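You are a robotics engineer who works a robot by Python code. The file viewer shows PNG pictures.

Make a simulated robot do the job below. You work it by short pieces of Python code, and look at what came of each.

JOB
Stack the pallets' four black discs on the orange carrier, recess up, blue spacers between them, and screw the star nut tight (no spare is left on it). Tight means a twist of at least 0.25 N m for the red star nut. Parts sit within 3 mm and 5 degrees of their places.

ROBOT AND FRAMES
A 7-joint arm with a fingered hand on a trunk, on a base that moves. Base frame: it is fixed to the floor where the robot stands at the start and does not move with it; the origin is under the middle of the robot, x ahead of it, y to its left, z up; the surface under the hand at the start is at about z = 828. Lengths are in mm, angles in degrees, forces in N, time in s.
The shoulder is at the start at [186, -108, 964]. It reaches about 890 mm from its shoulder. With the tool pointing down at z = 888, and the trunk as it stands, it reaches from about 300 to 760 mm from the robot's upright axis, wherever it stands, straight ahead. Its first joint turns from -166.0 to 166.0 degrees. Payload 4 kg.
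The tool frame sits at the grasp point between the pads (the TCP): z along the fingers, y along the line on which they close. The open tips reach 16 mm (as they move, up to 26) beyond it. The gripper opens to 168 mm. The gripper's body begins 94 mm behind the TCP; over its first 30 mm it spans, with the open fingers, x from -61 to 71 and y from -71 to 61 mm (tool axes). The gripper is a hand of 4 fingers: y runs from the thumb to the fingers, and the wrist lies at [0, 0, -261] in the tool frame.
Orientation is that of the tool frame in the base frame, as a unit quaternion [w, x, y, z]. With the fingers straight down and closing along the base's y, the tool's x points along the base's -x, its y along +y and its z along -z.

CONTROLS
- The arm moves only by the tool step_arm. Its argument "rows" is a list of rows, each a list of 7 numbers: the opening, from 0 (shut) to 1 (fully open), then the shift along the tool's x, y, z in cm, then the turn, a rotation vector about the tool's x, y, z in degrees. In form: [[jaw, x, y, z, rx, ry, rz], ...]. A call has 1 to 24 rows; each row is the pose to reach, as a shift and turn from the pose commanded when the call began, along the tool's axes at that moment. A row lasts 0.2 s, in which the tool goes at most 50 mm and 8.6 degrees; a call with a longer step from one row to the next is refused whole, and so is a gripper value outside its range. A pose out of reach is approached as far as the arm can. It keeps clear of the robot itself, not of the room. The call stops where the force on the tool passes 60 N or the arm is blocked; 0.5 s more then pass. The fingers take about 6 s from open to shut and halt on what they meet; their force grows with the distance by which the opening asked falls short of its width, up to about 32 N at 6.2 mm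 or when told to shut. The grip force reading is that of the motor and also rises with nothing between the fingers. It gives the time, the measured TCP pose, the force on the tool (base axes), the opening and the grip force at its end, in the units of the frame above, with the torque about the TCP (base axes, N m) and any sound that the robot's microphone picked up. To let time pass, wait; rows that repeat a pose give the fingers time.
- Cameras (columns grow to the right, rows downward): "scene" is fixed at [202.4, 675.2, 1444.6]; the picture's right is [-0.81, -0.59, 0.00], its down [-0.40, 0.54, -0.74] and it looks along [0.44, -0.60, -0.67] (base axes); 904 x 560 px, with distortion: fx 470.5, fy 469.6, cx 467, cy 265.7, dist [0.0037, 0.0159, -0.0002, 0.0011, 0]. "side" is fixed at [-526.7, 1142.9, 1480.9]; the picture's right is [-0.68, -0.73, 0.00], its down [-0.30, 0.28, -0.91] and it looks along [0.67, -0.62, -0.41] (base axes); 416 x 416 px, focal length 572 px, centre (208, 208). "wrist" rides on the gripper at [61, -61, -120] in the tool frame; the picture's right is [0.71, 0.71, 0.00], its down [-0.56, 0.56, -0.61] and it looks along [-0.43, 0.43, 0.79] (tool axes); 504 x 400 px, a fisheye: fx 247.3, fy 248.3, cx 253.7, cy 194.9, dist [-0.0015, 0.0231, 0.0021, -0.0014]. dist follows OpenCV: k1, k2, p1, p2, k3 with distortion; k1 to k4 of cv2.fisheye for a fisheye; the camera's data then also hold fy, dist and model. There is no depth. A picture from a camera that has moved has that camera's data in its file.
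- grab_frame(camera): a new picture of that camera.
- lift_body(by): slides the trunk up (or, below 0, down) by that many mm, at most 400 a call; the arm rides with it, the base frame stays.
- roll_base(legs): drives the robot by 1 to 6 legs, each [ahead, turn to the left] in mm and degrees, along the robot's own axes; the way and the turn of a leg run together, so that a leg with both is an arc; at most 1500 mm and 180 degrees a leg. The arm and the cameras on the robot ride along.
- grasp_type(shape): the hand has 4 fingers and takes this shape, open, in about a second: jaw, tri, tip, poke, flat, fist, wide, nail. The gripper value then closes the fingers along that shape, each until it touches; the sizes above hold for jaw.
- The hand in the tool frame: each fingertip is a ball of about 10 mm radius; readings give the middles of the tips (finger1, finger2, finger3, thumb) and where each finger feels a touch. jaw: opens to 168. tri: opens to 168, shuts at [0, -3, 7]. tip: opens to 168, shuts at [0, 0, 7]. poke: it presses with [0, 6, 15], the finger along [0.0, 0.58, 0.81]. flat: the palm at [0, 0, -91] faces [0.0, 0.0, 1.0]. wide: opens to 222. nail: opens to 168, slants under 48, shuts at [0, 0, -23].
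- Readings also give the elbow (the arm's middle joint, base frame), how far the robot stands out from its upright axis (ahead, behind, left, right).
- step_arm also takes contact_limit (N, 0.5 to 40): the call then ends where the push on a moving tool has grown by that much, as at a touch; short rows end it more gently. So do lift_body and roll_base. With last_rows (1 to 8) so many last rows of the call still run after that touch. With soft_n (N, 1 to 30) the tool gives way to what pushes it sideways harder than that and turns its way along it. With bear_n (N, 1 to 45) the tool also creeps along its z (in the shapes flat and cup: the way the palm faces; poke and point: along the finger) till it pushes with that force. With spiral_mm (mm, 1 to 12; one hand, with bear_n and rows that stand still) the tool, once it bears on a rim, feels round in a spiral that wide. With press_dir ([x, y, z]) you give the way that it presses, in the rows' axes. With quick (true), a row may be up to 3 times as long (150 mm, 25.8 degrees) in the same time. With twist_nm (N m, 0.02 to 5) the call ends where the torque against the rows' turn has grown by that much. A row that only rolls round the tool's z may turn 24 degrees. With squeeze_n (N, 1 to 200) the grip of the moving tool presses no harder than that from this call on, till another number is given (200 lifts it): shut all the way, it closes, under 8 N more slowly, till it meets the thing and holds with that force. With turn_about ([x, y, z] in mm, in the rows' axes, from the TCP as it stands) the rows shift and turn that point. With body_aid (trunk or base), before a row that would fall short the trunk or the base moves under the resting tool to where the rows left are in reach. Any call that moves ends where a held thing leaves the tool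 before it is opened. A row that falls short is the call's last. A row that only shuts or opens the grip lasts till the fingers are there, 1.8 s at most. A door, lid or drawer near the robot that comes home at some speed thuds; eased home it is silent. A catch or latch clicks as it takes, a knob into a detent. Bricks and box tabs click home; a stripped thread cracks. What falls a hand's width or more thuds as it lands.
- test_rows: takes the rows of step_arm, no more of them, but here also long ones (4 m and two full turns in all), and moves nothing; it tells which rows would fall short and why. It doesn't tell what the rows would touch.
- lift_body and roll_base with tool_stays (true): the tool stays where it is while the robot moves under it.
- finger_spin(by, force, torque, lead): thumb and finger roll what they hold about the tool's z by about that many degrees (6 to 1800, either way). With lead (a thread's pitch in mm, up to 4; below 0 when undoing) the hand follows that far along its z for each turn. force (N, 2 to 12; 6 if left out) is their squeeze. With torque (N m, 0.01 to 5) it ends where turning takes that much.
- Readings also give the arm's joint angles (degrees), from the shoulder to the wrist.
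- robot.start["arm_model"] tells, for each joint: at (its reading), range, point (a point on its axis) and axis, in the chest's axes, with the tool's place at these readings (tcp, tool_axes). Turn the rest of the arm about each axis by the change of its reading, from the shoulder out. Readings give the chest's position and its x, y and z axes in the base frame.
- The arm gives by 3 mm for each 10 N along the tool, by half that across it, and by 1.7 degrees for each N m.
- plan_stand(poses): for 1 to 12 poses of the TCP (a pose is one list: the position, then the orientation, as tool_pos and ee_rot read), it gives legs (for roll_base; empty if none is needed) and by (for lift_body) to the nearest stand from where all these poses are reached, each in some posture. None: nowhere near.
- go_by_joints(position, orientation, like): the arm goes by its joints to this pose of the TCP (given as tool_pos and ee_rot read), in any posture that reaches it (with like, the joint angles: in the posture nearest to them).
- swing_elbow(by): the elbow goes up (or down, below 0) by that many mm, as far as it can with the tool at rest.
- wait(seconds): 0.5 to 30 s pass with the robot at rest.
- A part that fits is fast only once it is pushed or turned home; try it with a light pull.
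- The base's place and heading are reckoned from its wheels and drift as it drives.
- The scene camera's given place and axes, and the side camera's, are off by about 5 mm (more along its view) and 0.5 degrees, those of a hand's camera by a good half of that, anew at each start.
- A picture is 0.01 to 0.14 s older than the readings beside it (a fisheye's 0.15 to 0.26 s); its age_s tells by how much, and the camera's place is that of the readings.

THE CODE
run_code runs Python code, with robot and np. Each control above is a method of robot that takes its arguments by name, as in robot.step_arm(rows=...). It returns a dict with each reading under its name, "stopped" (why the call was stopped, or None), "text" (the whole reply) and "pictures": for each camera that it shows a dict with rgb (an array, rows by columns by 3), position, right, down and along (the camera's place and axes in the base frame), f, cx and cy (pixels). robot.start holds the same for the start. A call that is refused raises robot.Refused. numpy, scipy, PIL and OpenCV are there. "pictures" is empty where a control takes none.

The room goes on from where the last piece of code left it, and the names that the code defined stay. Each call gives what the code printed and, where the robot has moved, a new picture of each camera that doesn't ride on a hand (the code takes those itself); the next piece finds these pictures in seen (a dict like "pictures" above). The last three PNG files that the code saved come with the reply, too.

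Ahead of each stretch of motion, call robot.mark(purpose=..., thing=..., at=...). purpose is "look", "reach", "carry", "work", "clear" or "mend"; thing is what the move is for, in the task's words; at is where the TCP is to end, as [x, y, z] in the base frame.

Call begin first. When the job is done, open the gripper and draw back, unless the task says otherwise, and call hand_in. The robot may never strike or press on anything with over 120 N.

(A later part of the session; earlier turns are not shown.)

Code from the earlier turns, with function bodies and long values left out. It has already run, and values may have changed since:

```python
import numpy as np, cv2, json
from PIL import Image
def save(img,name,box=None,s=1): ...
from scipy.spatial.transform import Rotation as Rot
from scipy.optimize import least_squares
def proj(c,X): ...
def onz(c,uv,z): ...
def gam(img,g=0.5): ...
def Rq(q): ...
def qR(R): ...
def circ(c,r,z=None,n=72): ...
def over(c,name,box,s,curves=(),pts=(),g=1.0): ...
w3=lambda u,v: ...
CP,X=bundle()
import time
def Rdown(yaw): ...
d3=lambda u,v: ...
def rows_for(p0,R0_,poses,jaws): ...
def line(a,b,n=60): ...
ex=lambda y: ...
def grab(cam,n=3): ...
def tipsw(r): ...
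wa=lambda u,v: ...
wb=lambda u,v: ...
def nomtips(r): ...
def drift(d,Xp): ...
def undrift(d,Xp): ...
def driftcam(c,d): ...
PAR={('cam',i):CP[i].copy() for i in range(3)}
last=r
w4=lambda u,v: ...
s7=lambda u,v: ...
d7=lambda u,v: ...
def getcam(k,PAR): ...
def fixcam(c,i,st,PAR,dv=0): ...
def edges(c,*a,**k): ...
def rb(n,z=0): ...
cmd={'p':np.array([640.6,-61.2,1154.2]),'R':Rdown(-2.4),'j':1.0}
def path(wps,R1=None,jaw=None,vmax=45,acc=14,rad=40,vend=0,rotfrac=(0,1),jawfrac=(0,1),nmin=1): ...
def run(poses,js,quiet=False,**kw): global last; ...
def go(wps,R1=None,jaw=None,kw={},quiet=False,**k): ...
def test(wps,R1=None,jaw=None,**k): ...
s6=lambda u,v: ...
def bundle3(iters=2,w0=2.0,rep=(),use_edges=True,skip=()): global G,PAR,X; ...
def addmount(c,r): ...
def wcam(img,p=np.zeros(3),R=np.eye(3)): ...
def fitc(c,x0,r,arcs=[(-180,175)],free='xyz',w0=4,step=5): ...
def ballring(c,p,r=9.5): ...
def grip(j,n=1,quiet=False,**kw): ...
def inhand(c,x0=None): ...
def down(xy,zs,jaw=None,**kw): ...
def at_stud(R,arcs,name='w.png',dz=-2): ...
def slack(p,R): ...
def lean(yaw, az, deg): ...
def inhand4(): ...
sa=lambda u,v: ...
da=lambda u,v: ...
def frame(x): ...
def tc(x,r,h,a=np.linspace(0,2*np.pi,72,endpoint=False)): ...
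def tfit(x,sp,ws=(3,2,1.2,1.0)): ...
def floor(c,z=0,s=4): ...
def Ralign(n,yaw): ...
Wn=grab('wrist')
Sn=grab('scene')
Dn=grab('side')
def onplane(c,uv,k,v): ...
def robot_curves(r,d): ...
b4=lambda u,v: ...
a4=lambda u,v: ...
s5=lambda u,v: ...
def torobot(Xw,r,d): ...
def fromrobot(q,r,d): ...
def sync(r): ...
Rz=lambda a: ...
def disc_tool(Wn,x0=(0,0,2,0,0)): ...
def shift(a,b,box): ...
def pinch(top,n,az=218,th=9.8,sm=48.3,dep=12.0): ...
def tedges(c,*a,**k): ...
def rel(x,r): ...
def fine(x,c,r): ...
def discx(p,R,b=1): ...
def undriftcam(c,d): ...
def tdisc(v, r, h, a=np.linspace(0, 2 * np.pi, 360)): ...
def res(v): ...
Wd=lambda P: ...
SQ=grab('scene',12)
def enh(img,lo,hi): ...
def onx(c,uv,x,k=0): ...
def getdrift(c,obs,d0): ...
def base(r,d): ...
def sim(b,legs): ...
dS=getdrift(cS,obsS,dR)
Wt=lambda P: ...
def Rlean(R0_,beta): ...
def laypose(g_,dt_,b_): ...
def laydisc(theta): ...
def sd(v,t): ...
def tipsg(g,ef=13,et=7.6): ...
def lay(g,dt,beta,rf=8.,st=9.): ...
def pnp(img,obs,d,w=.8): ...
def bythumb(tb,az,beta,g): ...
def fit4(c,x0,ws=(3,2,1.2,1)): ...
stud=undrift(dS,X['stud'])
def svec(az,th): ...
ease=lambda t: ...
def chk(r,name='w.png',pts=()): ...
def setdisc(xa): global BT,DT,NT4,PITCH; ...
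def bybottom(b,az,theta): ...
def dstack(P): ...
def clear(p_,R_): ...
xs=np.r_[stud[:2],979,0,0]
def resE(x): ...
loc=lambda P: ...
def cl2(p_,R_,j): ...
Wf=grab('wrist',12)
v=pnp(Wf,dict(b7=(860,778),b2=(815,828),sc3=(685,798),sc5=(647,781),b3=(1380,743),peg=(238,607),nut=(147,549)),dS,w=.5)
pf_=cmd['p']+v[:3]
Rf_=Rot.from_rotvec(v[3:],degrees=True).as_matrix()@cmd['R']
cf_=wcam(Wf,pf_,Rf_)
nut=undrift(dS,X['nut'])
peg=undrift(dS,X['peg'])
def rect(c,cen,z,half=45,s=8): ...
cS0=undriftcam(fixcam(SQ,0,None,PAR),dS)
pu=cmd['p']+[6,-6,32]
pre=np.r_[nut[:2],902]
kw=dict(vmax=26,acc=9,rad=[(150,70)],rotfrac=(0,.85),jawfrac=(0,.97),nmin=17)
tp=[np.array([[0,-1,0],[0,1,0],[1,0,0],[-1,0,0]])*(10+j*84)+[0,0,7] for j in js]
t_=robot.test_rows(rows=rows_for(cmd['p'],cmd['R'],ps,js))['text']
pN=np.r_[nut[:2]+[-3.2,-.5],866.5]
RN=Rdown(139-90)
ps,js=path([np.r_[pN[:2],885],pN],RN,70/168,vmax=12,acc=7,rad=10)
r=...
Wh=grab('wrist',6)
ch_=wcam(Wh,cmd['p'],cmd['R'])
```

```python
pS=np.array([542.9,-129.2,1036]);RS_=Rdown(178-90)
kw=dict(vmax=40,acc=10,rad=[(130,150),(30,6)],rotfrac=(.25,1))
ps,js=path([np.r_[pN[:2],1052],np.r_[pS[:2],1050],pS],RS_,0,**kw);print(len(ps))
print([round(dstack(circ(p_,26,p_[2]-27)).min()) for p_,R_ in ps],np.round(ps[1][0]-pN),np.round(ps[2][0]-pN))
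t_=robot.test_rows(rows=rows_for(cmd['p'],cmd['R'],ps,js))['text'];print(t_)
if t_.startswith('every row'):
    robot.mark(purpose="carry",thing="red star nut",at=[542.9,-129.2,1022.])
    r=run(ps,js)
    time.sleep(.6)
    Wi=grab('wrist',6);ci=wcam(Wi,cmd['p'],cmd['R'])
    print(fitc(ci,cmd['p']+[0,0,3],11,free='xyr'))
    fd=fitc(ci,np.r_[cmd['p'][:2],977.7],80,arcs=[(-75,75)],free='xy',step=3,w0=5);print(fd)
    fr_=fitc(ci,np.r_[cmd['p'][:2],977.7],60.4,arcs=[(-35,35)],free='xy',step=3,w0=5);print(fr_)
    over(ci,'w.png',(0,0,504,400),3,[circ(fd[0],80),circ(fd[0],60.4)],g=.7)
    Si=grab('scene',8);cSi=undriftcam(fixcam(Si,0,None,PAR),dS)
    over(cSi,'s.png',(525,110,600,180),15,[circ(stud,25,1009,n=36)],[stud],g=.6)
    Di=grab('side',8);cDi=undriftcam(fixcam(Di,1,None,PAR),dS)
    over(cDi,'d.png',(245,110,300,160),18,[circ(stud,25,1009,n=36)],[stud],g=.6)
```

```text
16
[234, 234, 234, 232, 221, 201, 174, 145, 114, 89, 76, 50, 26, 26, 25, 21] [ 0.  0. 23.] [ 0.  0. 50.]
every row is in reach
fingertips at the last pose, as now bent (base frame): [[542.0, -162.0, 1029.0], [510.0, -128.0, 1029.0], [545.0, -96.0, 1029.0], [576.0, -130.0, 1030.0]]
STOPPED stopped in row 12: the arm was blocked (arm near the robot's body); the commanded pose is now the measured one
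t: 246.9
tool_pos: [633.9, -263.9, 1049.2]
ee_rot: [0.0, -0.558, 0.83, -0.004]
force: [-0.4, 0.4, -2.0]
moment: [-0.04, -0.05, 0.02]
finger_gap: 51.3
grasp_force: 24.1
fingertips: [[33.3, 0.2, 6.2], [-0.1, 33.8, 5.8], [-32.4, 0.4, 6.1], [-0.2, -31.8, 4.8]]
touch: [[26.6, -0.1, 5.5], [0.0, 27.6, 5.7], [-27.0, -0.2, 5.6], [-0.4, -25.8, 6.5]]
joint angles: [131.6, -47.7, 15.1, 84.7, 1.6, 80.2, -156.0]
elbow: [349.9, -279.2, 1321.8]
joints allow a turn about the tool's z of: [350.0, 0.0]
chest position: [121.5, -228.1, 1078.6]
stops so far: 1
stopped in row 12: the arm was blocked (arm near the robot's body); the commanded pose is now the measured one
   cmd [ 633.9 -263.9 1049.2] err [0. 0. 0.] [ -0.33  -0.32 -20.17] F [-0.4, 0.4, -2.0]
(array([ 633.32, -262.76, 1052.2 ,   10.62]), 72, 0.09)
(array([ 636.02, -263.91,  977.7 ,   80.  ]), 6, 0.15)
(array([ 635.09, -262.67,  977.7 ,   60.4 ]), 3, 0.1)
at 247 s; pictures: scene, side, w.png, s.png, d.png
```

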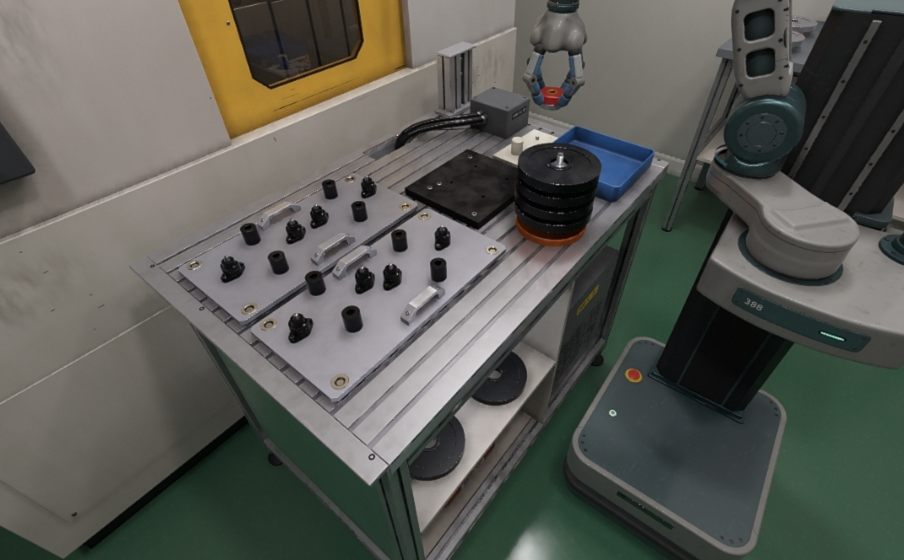

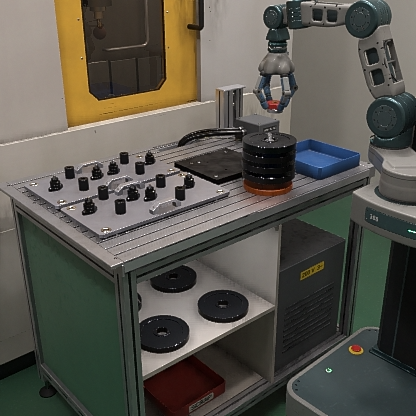

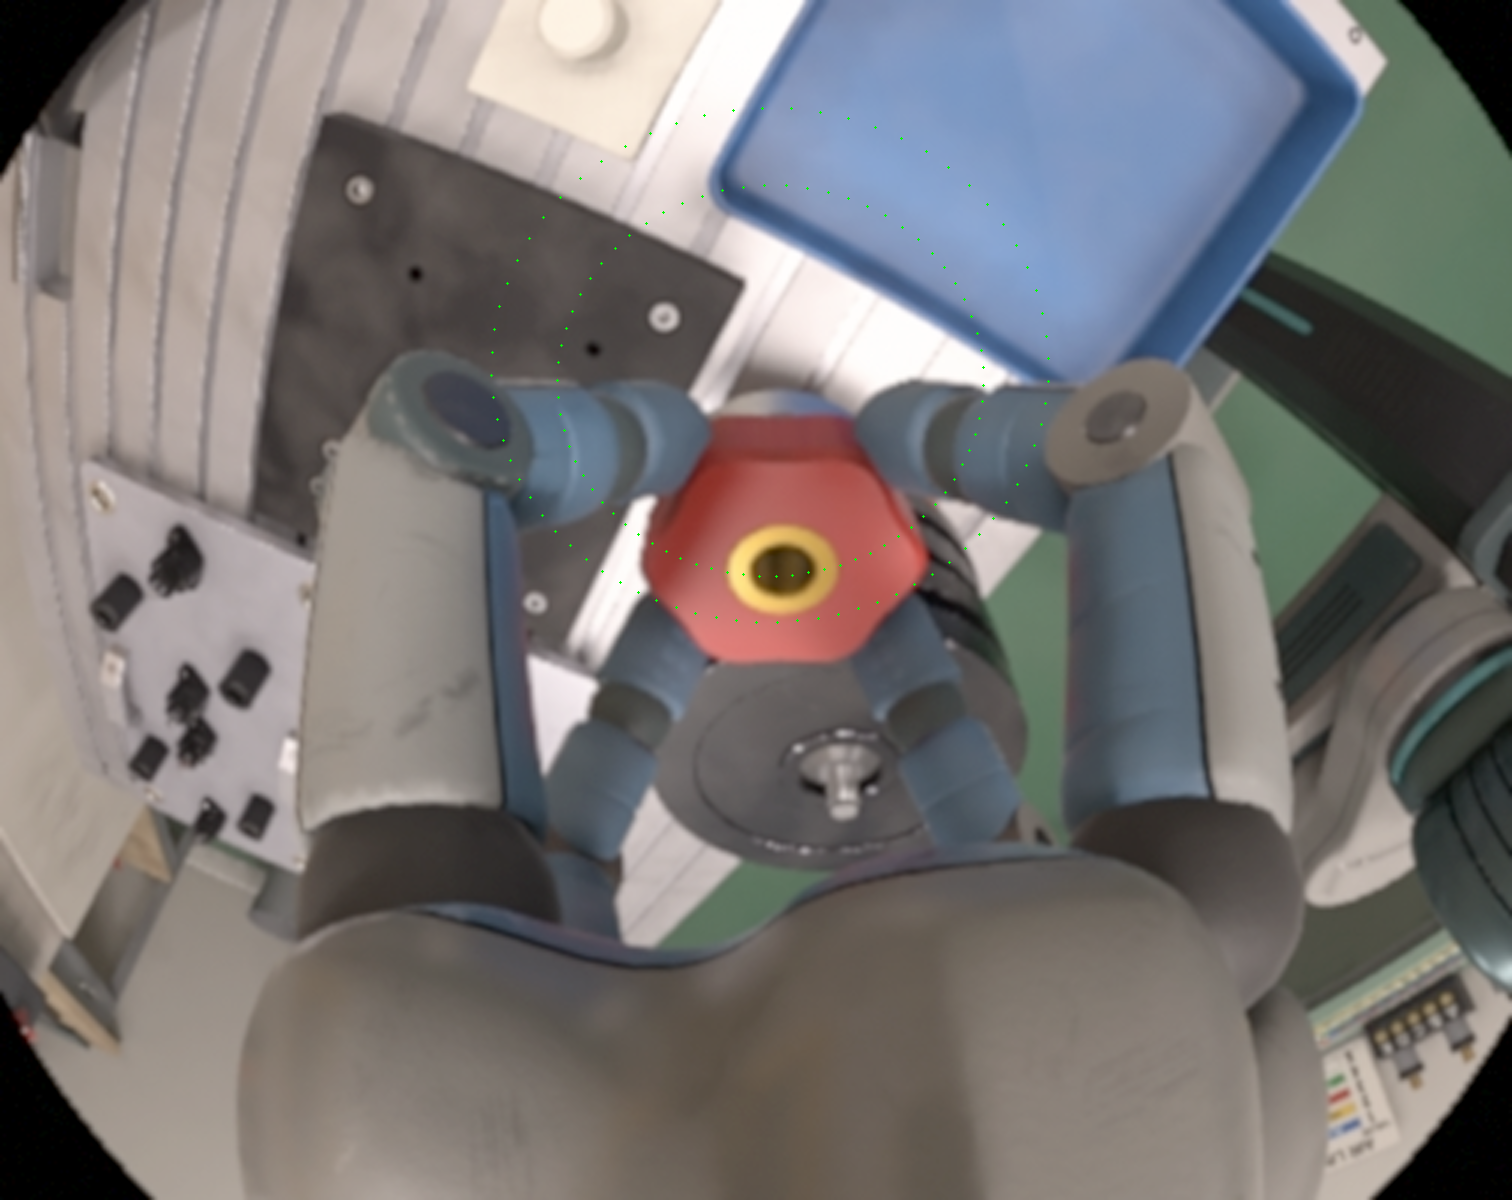

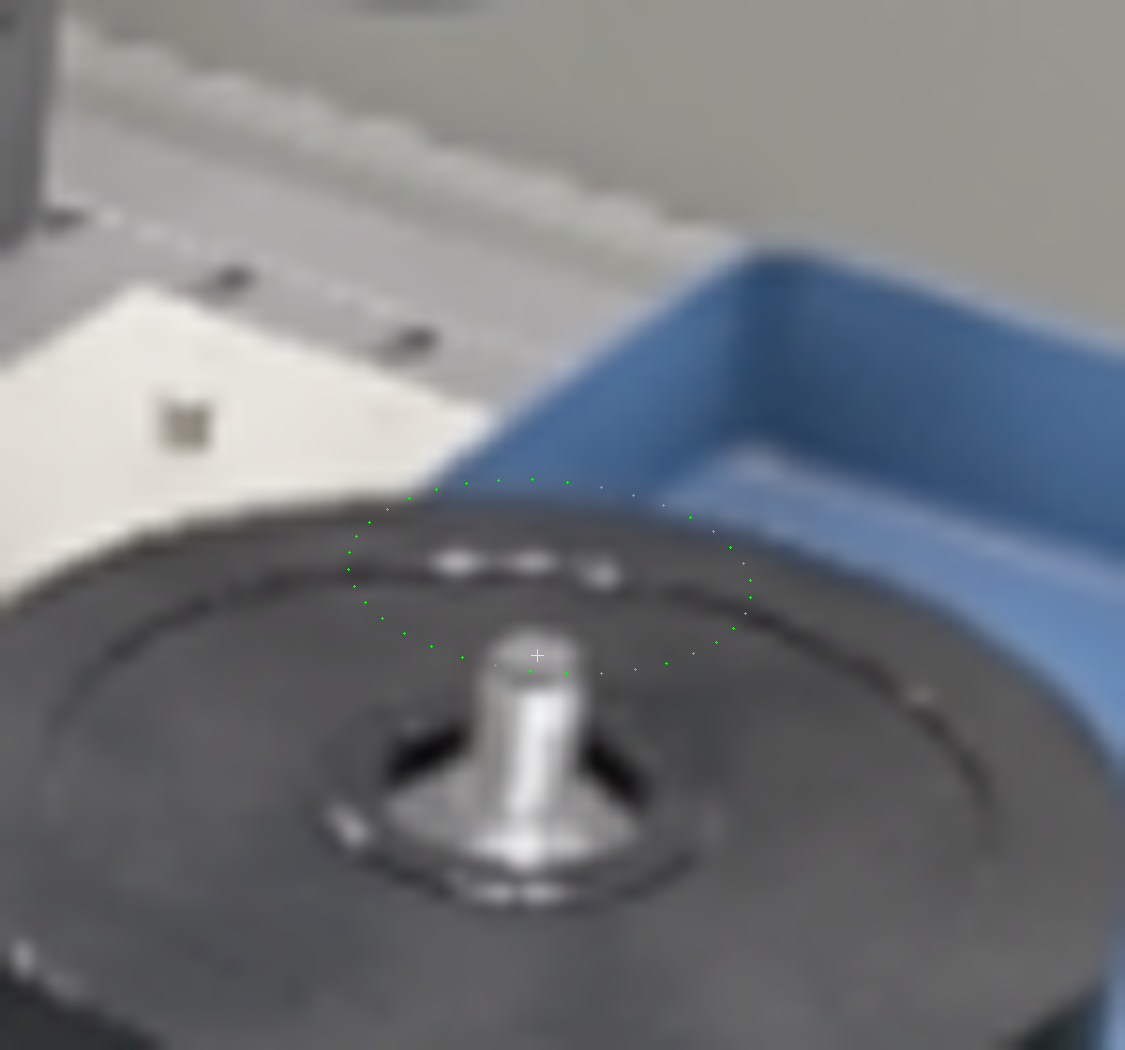

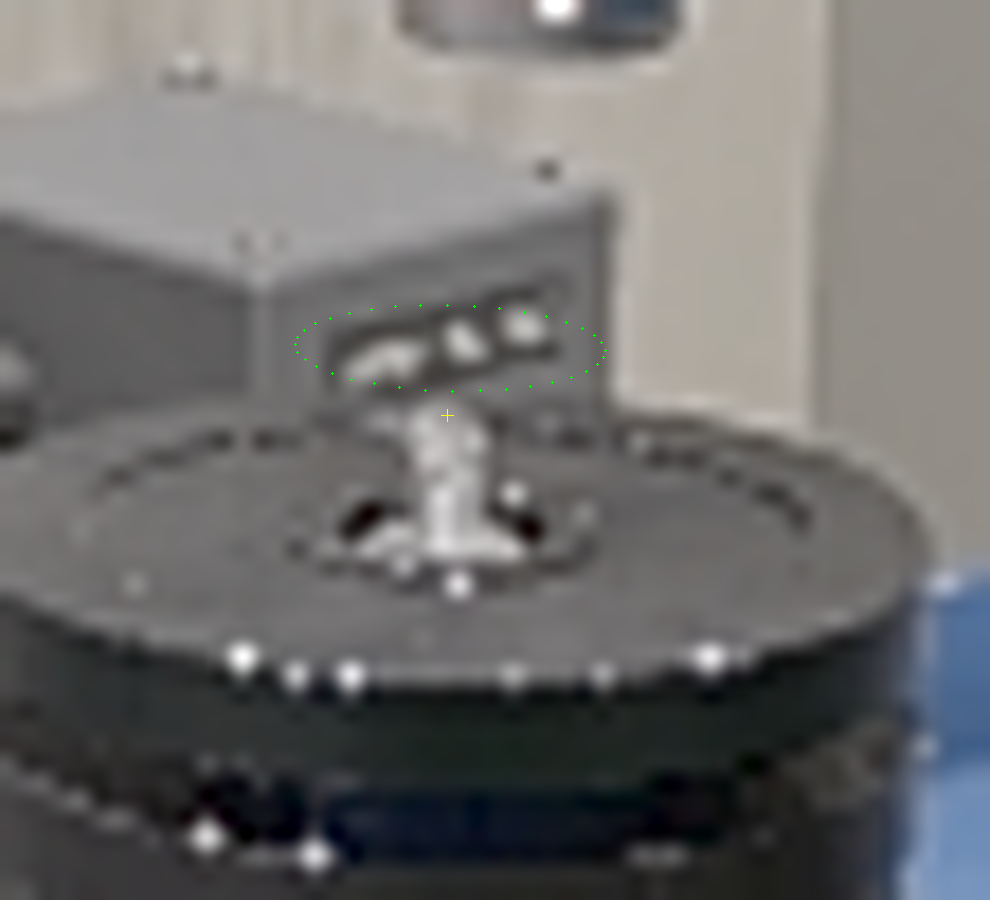

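```python
sync(r);rI2=r
AM=robot.start['arm_model']
def fk(q,r):
    Rm=np.eye(3);t=np.zeros(3)
    for a,p_,d in zip(AM['axis'],AM['point'],np.array(q)-AM['at']):
        Ri=Rot.from_rotvec(np.array(a)*d,degrees=True).as_matrix();p_=np.array(p_);t=t+Rm@(p_-Ri@p_);Rm=Rm@Ri
    A=np.array(r['chest axes']).T
    return np.array(r['chest position'])+A@(Rm@AM['tcp']+t),A@Rm@np.array(AM['tool_axes']).T
q0=np.array(r['joint angles']);print(fk(q0,r)[0],cmd['p'],np.degrees(np.arctan2(cmd['R'][1,1],cmd['R'][0,1])))
def ik(p_,R_,q,j2):
    f=lambda q:np.r_[fk(q,r)[0]-p_,5*Rot.from_matrix(fk(q,r)[1]@R_.T).as_rotvec(degrees=True),q[1]-j2]
    return least_squares(f,q).x
for j2,az in((-25,160),(0,152),(20,146)):
    q1=ik(np.array([545,-128,1042.]),Rdown(az-90),q0,j2);print(q1.round(1))
    print(np.array([fk(q0+(q1-q0)*t,r)[0] for t in np.linspace(0,1,7)]).round(0).T)
ci=wcam(Wi,cmd['p'],cmd['R']);v=pnp(Wi,dict(sc4=(359,189),h4=(415,273),h2=(593,349),sc2=(664,317),sc1=(535,602),b2=(103,495),peg=(575,22)),dS,w=.3)
print(onz(ci,w3(845,808),996.5))
```

```text
[ 633.98136008 -264.16887121 1048.72394962] [ 633.9 -263.9 1049.2] 157.82587387797264
[  97.4  -25.   -12.   117.1   -0.2   74.9 -144.9]
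[[ 634.  624.  612.  598.  582.  565.  545.]
 [-264. -240. -216. -193. -170. -149. -128.]
 [1049. 1052. 1053. 1053. 1051. 1047. 1042.]]
[  81.9   -0.   -14.2  119.1   -0.2   75.1 -146.4]
[[ 634.  628.  619.  606.  589.  569.  545.]
 [-264. -244. -223. -200. -176. -152. -128.]
 [1049. 1052. 1054. 1054. 1052. 1048. 1042.]]
[  69.6   20.   -12.8  117.9   -0.1   75.  -148.2]
[[ 634.  633.  626.  614.  597.  574.  545.]
 [-264. -248. -228. -205. -180. -154. -128.]
 [1049. 1052. 1053. 1053. 1051. 1047. 1042.]]
pnp [ 27.17 -19.33   4.16   0.19   6.67  12.56] [ -3.5 -14.9  -7.4  -8.6  -9.8   1.   -8.    5.1 -25.4  -5.8  41.   20.9  15.7   4.1   0.1   2.    3.8]
[ 544.97850501 -128.59710325  996.5       ]
at 247 s; pictures: none, as the robot has not moved
```

```python
pS=np.array([545.3,-128.6,1038]);AZ0=165.;RS_=Rdown(AZ0-90)
q1=ik(pS,RS_,q0,10);print(q1.round(1))
robot.mark(purpose="carry",thing="red star nut",at=[545.3,-128.6,1022.])
r=robot.go_by_joints(position=[float(v) for v in pS],orientation=[float(v) for v in qR(RS_)],like=[float(v) for v in q1]);print(r['text'])
if r['stopped']: sync(r)
else: cmd.update(p=pS.copy(),R=RS_.copy())
time.sleep(.6)
Wi=grab('wrist',6);ci=wcam(Wi,cmd['p'],cmd['R'])
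print(fitc(ci,cmd['p']+[0,0,2.7],11,free='xyr'))
fd=fitc(ci,np.r_[cmd['p'][:2],977.7],80,arcs=[(-75,75)],free='xy',step=3,w0=5);print(fd)
fr_=fitc(ci,np.r_[cmd['p'][:2],977.7],60.4,arcs=[(-35,35)],free='xy',step=3,w0=5);print(fr_)
over(ci,'w.png',(0,0,504,400),3,[circ(fd[0],80),circ(fd[0],60.4)],g=.7)
Si=grab('scene',8);cSi=undriftcam(fixcam(Si,0,None,PAR),dS)
over(cSi,'s.png',(525,110,600,180),15,[circ(stud,25,1011.5,n=36),circ(stud,11,1042,n=24)],[stud],g=.6)
Di=grab('side',8);cDi=undriftcam(fixcam(Di,1,None,PAR),dS)
over(cDi,'d.png',(245,110,300,160),18,[circ(stud,25,1011.5,n=36)],[stud],g=.6)
```

```text
[  75.9   10.   -13.6  119.4   -0.1   74.2 -163.4]
t: 249.1
tool_pos: [544.7, -129.3, 1037.4]
ee_rot: [0.002, -0.609, 0.793, 0.0]
force: [0.2, 0.1, -2.4]
moment: [-0.01, 0.02, 0.0]
finger_gap: 51.3
grasp_force: 24.0
shape: jaw
fingertips: [[33.3, 0.2, 6.2], [-0.1, 33.8, 5.8], [-32.4, 0.4, 6.1], [0.0, -31.7, 5.9]]
touch: [[27.9, -0.4, 6.4], [0.2, 27.9, 5.2], [-27.3, 0.5, 5.2], [0.6, -25.4, 5.9]]
joint angles: [76.1, 9.4, -14.0, 119.7, -0.1, 74.1, -163.2]
elbow: [258.5, -138.1, 1342.0]
trunk travel left (down, up): [-562.0, 28.0]
robot x, y, heading: [121.7, -228.9, 87.3]
stands out: [255.0, 264.0, 267.0, 499.0]
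chest position: [122.5, -227.5, 1079.2]
chest axes: [[0.0468, 0.9989, 0.0001], [-0.9989, 0.0468, 0.0002], [0.0002, -0.0001, 1.0]]
stops so far: 1
(array([ 544.89, -127.17, 1040.7 ,   10.65]), 72, 0.11)
(array([ 542.16, -125.72,  977.7 ,   80.  ]), 42, 0.22)
(array([ 542.9 , -126.49,  977.7 ,   60.4 ]), 24, 0.08)
at 249 s; pictures: scene, side, w.png, s.png, d.png
```

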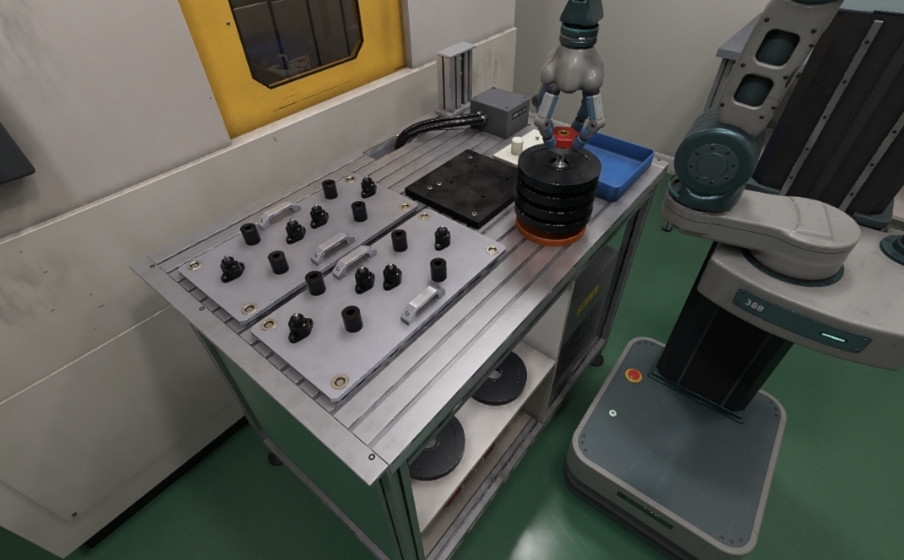

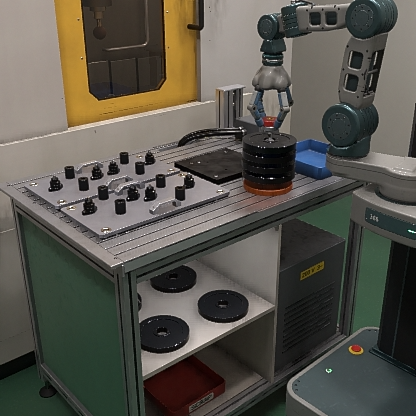

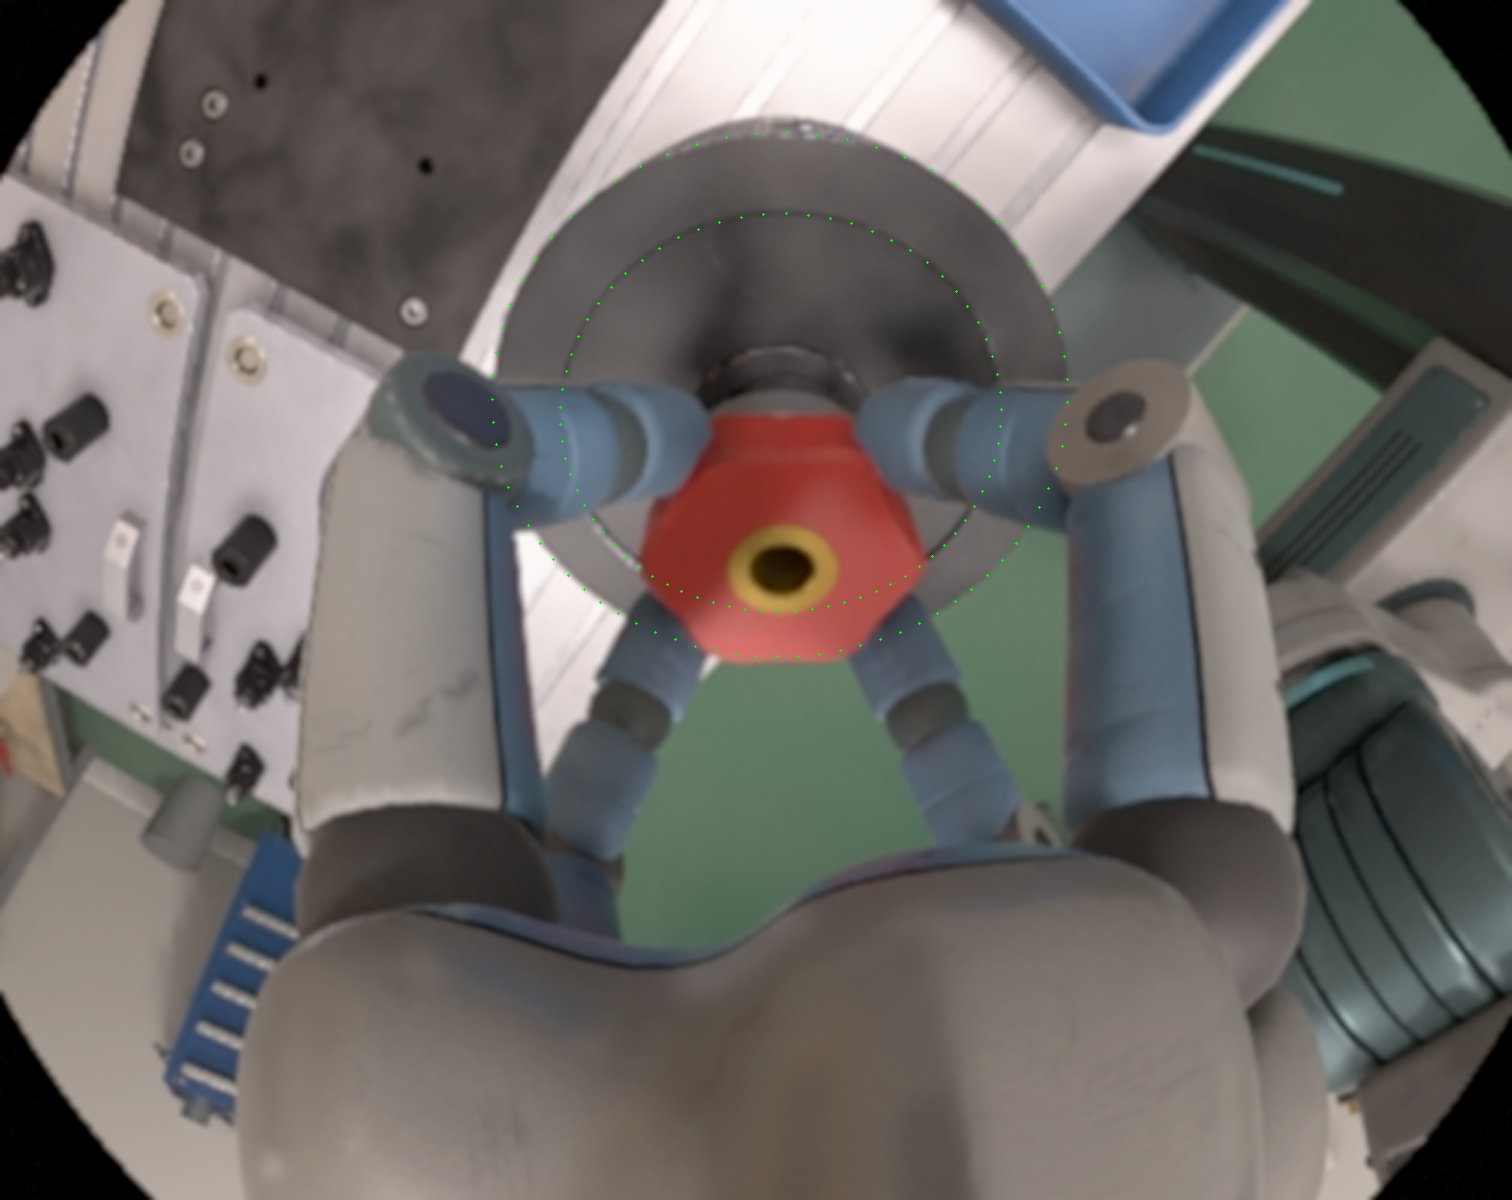

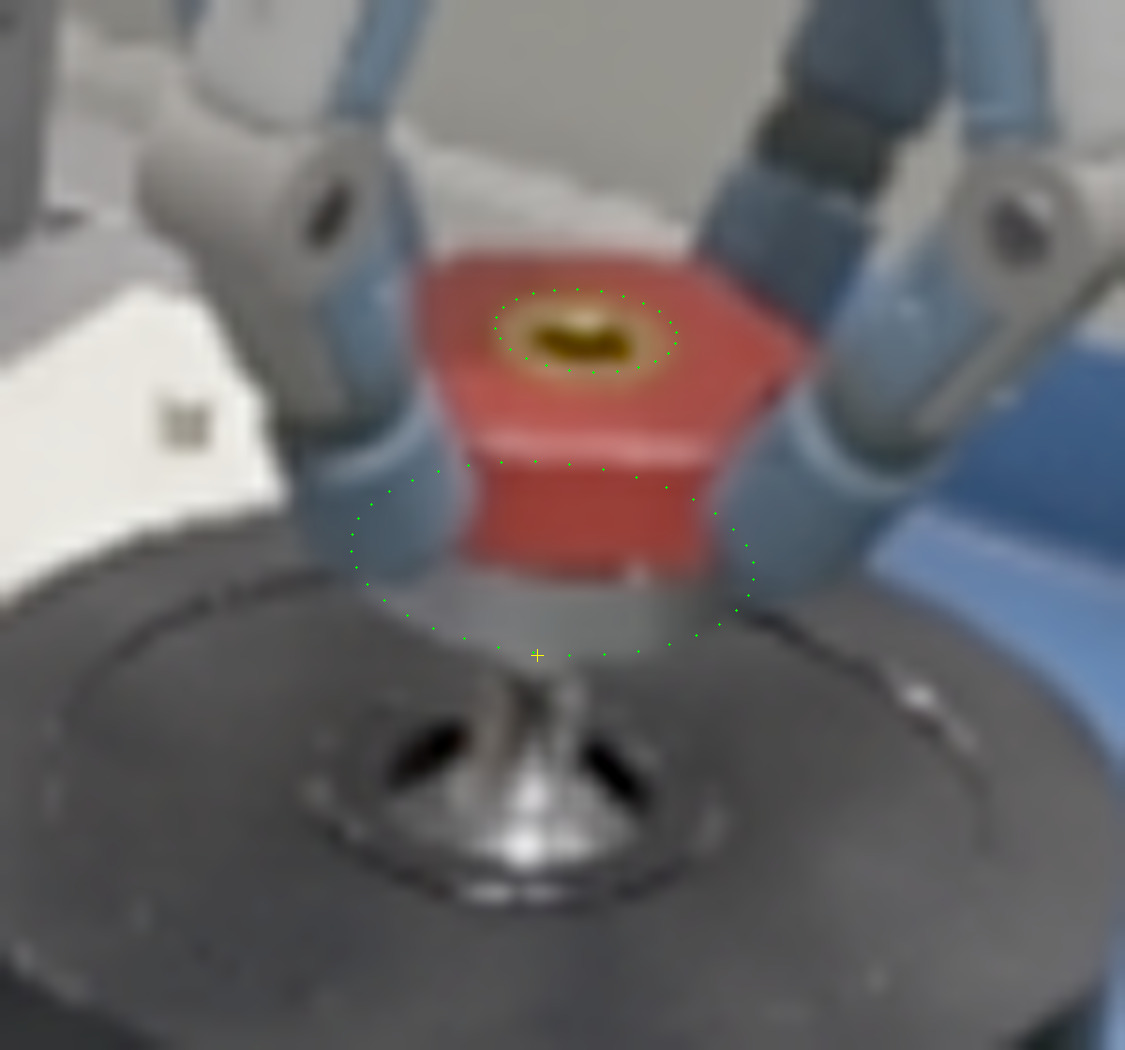

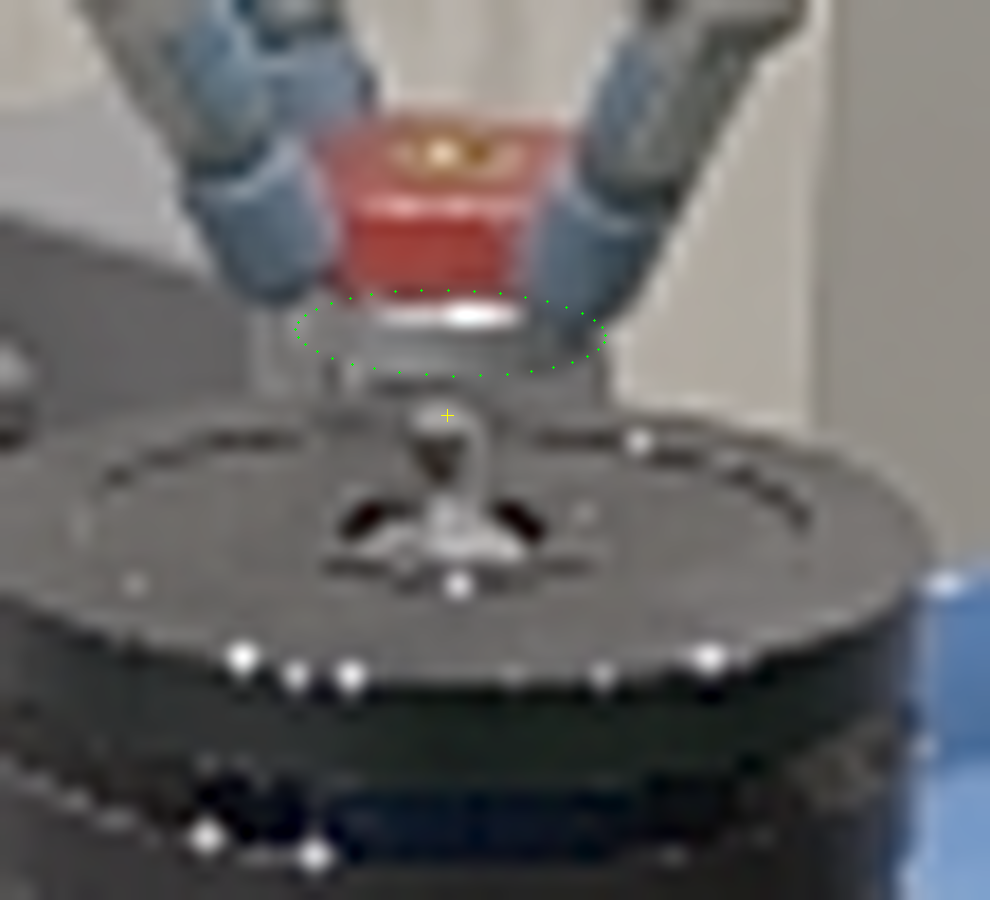

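```python
xyS=np.array([544.9,-128.0])
r=down(xyS,[1033,1029,1026.5,1024.5,1022.5,1020.5,1018.5,1016.5,1014.5,1012.5,1010.5],0,contact_limit=4)
time.sleep(.6)
def look(g=.6):
    global Wn,Sn,Dn
    Wn=grab('wrist',5);c=wcam(Wn);f=fitc(c,[0,0,-2.7],10.65,free='xy',w0=5);print('nut top in tool',f)
    save(gam(Wn['rgb'],.7),'w.png',(130,30,390,270),4)
    Dn=grab('side',8);Sn=grab('scene',8)
    a=cv2.resize(gam(Dn['rgb'],g)[115:165,245:300],None,fx=14,fy=14,interpolation=cv2.INTER_CUBIC);b=cv2.resize(gam(Sn['rgb'],g)[115:185,525:600],None,fx=10,fy=10,interpolation=cv2.INTER_CUBIC)
    Image.fromarray(np.hstack([a,b])).save('s.png')
look()
```

```text
STOPPED stopped in row 11: the force on the tool changed by as much as was asked; the commanded pose now lies on the row's line, as far along as the tool got
t: 252.0
tool_pos: [544.8, -126.8, 1014.3]
ee_rot: [0.0, -0.609, 0.793, 0.001]
force: [-0.6, -0.4, -1.8]
moment: [0.01, 0.04, -0.02]
finger_gap: 51.0
grasp_force: 24.1
fingertips: [[33.3, 0.2, 6.2], [-0.1, 33.8, 5.8], [-32.4, 0.4, 6.1], [-0.1, -33.1, 6.2]]
touch: [[27.5, 0.6, 6.8], [-0.3, 28.0, 5.5], [-27.6, 0.0, 6.7], [0.0, -26.0, 6.1]]
joint angles: [76.2, 9.3, -12.9, 123.7, -0.1, 69.2, -163.1]
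elbow: [263.2, -132.7, 1342.0]
joints allow a turn about the tool's z of: [350.0, -10.0]
chest position: [122.5, -227.4, 1079.1]
stops so far: 1
stopped in row 11: the force on the tool changed by as much as was asked; the commanded pose now lies on the row's line, as far along as the tool got
   cmd [ 544.8 -126.8 1014.3] err [0. 0. 0.] [0.09 0.07 0.05] F [-0.6, -0.4, -1.8]
nut top in tool (array([-1.32,  0.46, -2.7 , 10.65]), 72, 0.1)
at 252 s; pictures: scene, side, w.png, s.png
```

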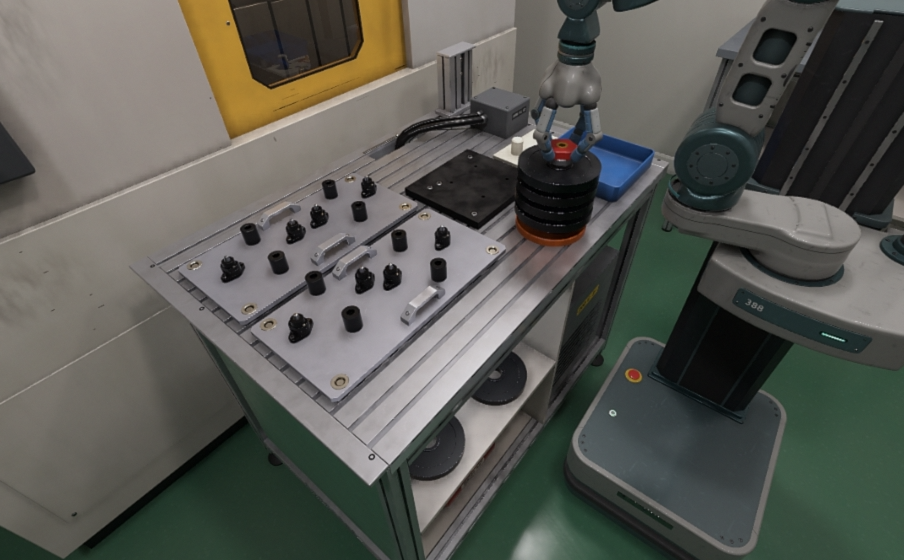

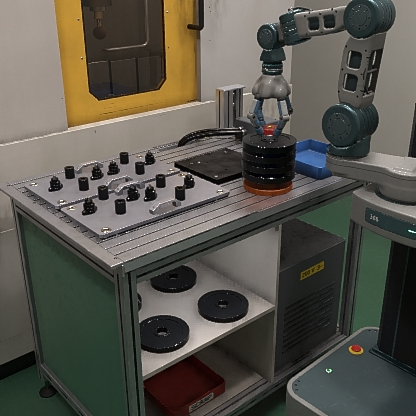

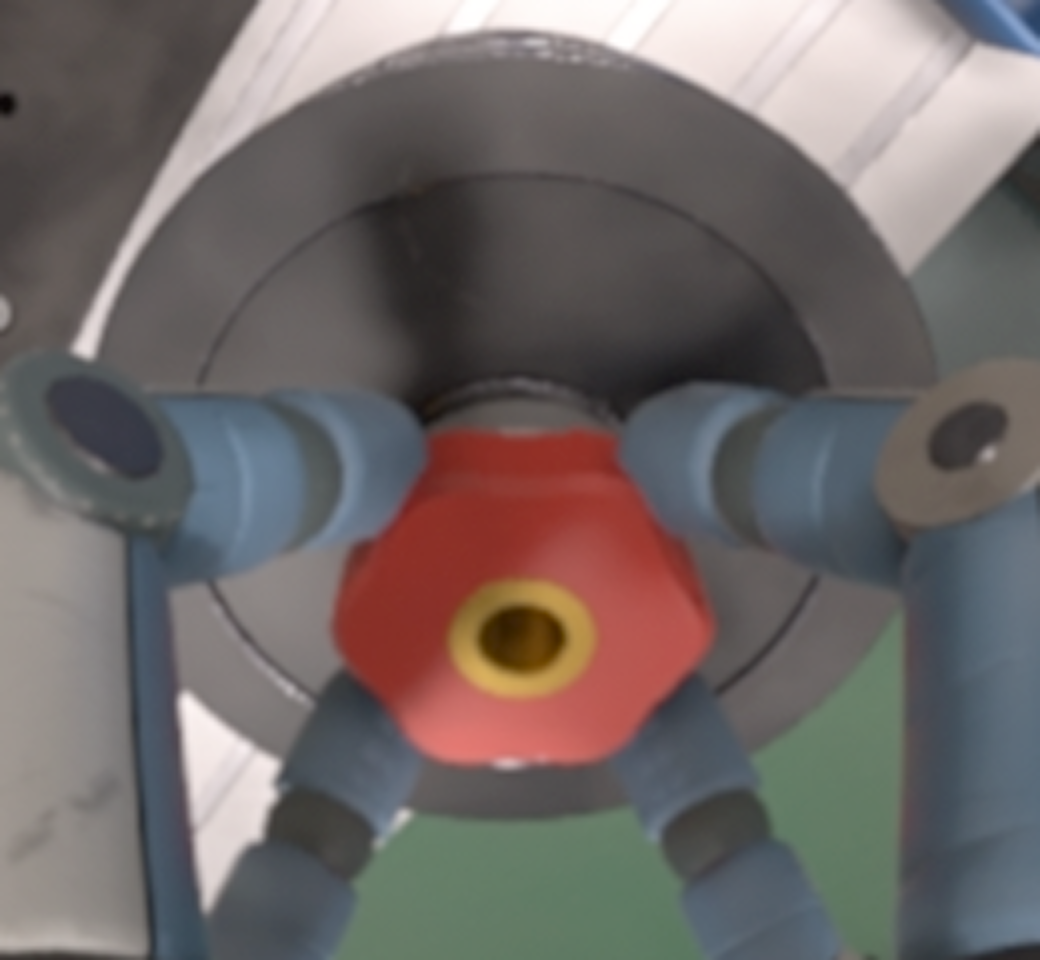

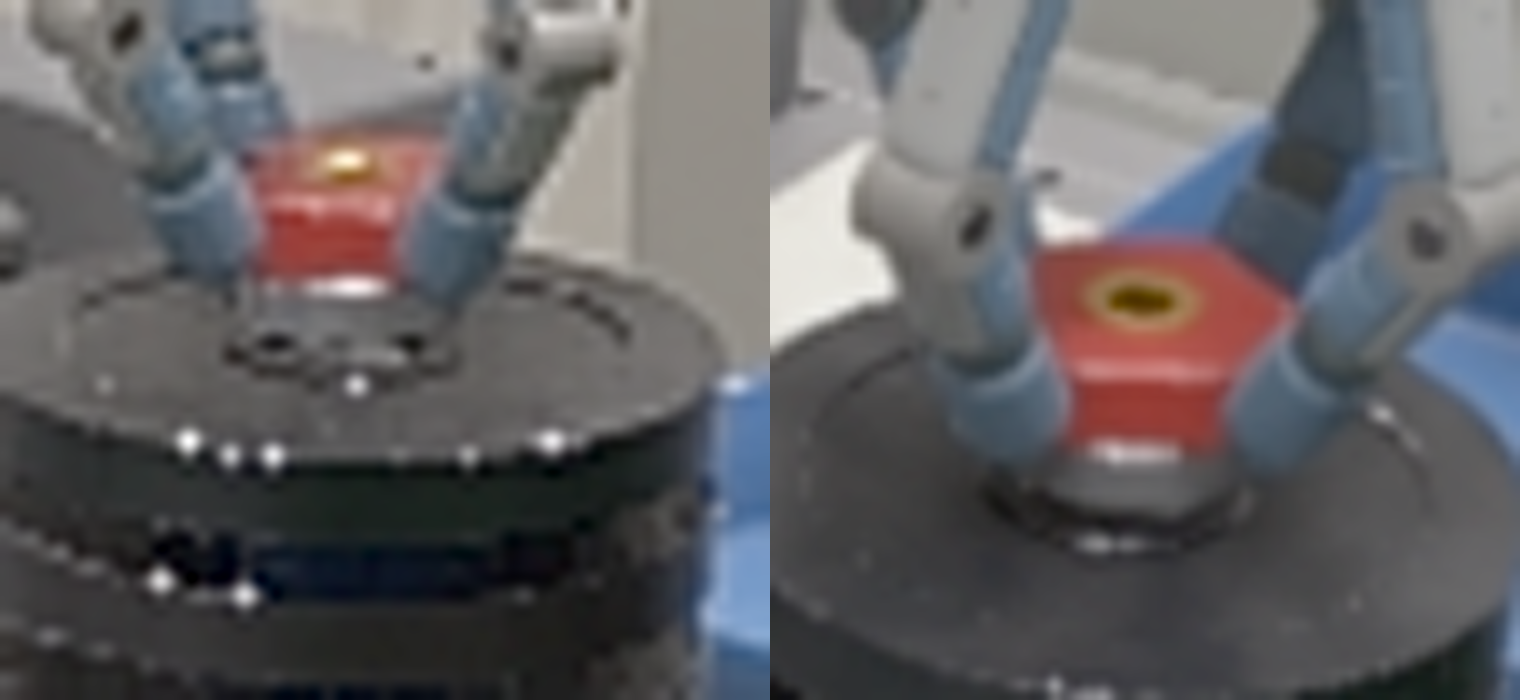

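```python
AZ=AZ0
def roll(angles,j,dz=None,**kw):
    global AZ,last
    js=j if hasattr(j,'__len__') else [j]*len(angles);dz=[0]*len(angles) if dz is None else dz
    r=robot.step_arm(rows=[[float(jj),0,0,float(d)/10,0,0,float(a)] for a,jj,d in zip(angles,js,dz)],**kw);last=r
    R_=Rq(r['ee_rot']);AZ=np.degrees(np.arctan2(R_[1,1],R_[0,1]));cmd.update(p=np.array(r['tool_pos'],float),R=Rdown(AZ-90),j=js[-1])
    print('\n'.join(l for l in r['text'].split('\n') if not l.startswith(('stands','chest','robot x','shape','trunk','elbow'))));print('   az',round(AZ,1))
    return r
robot.mark(purpose="work",thing="red star nut",at=[544.8,-127.5,1005.5])
ang=np.r_[6,18,np.linspace(36,318,14),330];print(np.diff(ang).max())
r=roll(ang,0,bear_n=4,twist_nm=0.2)
time.sleep(.5);look()
```

```text
21.692307692307708
t: 255.9
tool_pos: [545.2, -127.2, 1010.9]
ee_rot: [0.0, 0.791, -0.612, -0.001]
force: [-1.6, -0.2, 3.6]
moment: [-0.05, 0.01, 0.04]
finger_gap: 50.7
grasp_force: 23.4
fingertips: [[33.3, 0.2, 6.2], [-0.1, 33.8, 5.8], [-32.4, 0.4, 6.1], [-0.1, -33.1, 6.2]]
touch: [[26.3, -0.1, 5.6], [0.0, 28.3, 5.4], [-27.5, 1.0, 6.7], [-0.3, -26.9, 5.9]]
joint angles: [37.5, 65.3, 1.7, 108.9, -0.3, 69.4, 150.1]
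joints allow a turn about the tool's z of: [20.0, -340.0]
stops so far: 1
   az -165.5
nut top in tool (array([-1.5 ,  0.55, -2.7 , 10.65]), 72, 0.11)
at 256 s; pictures: scene, side, w.png, s.png
```

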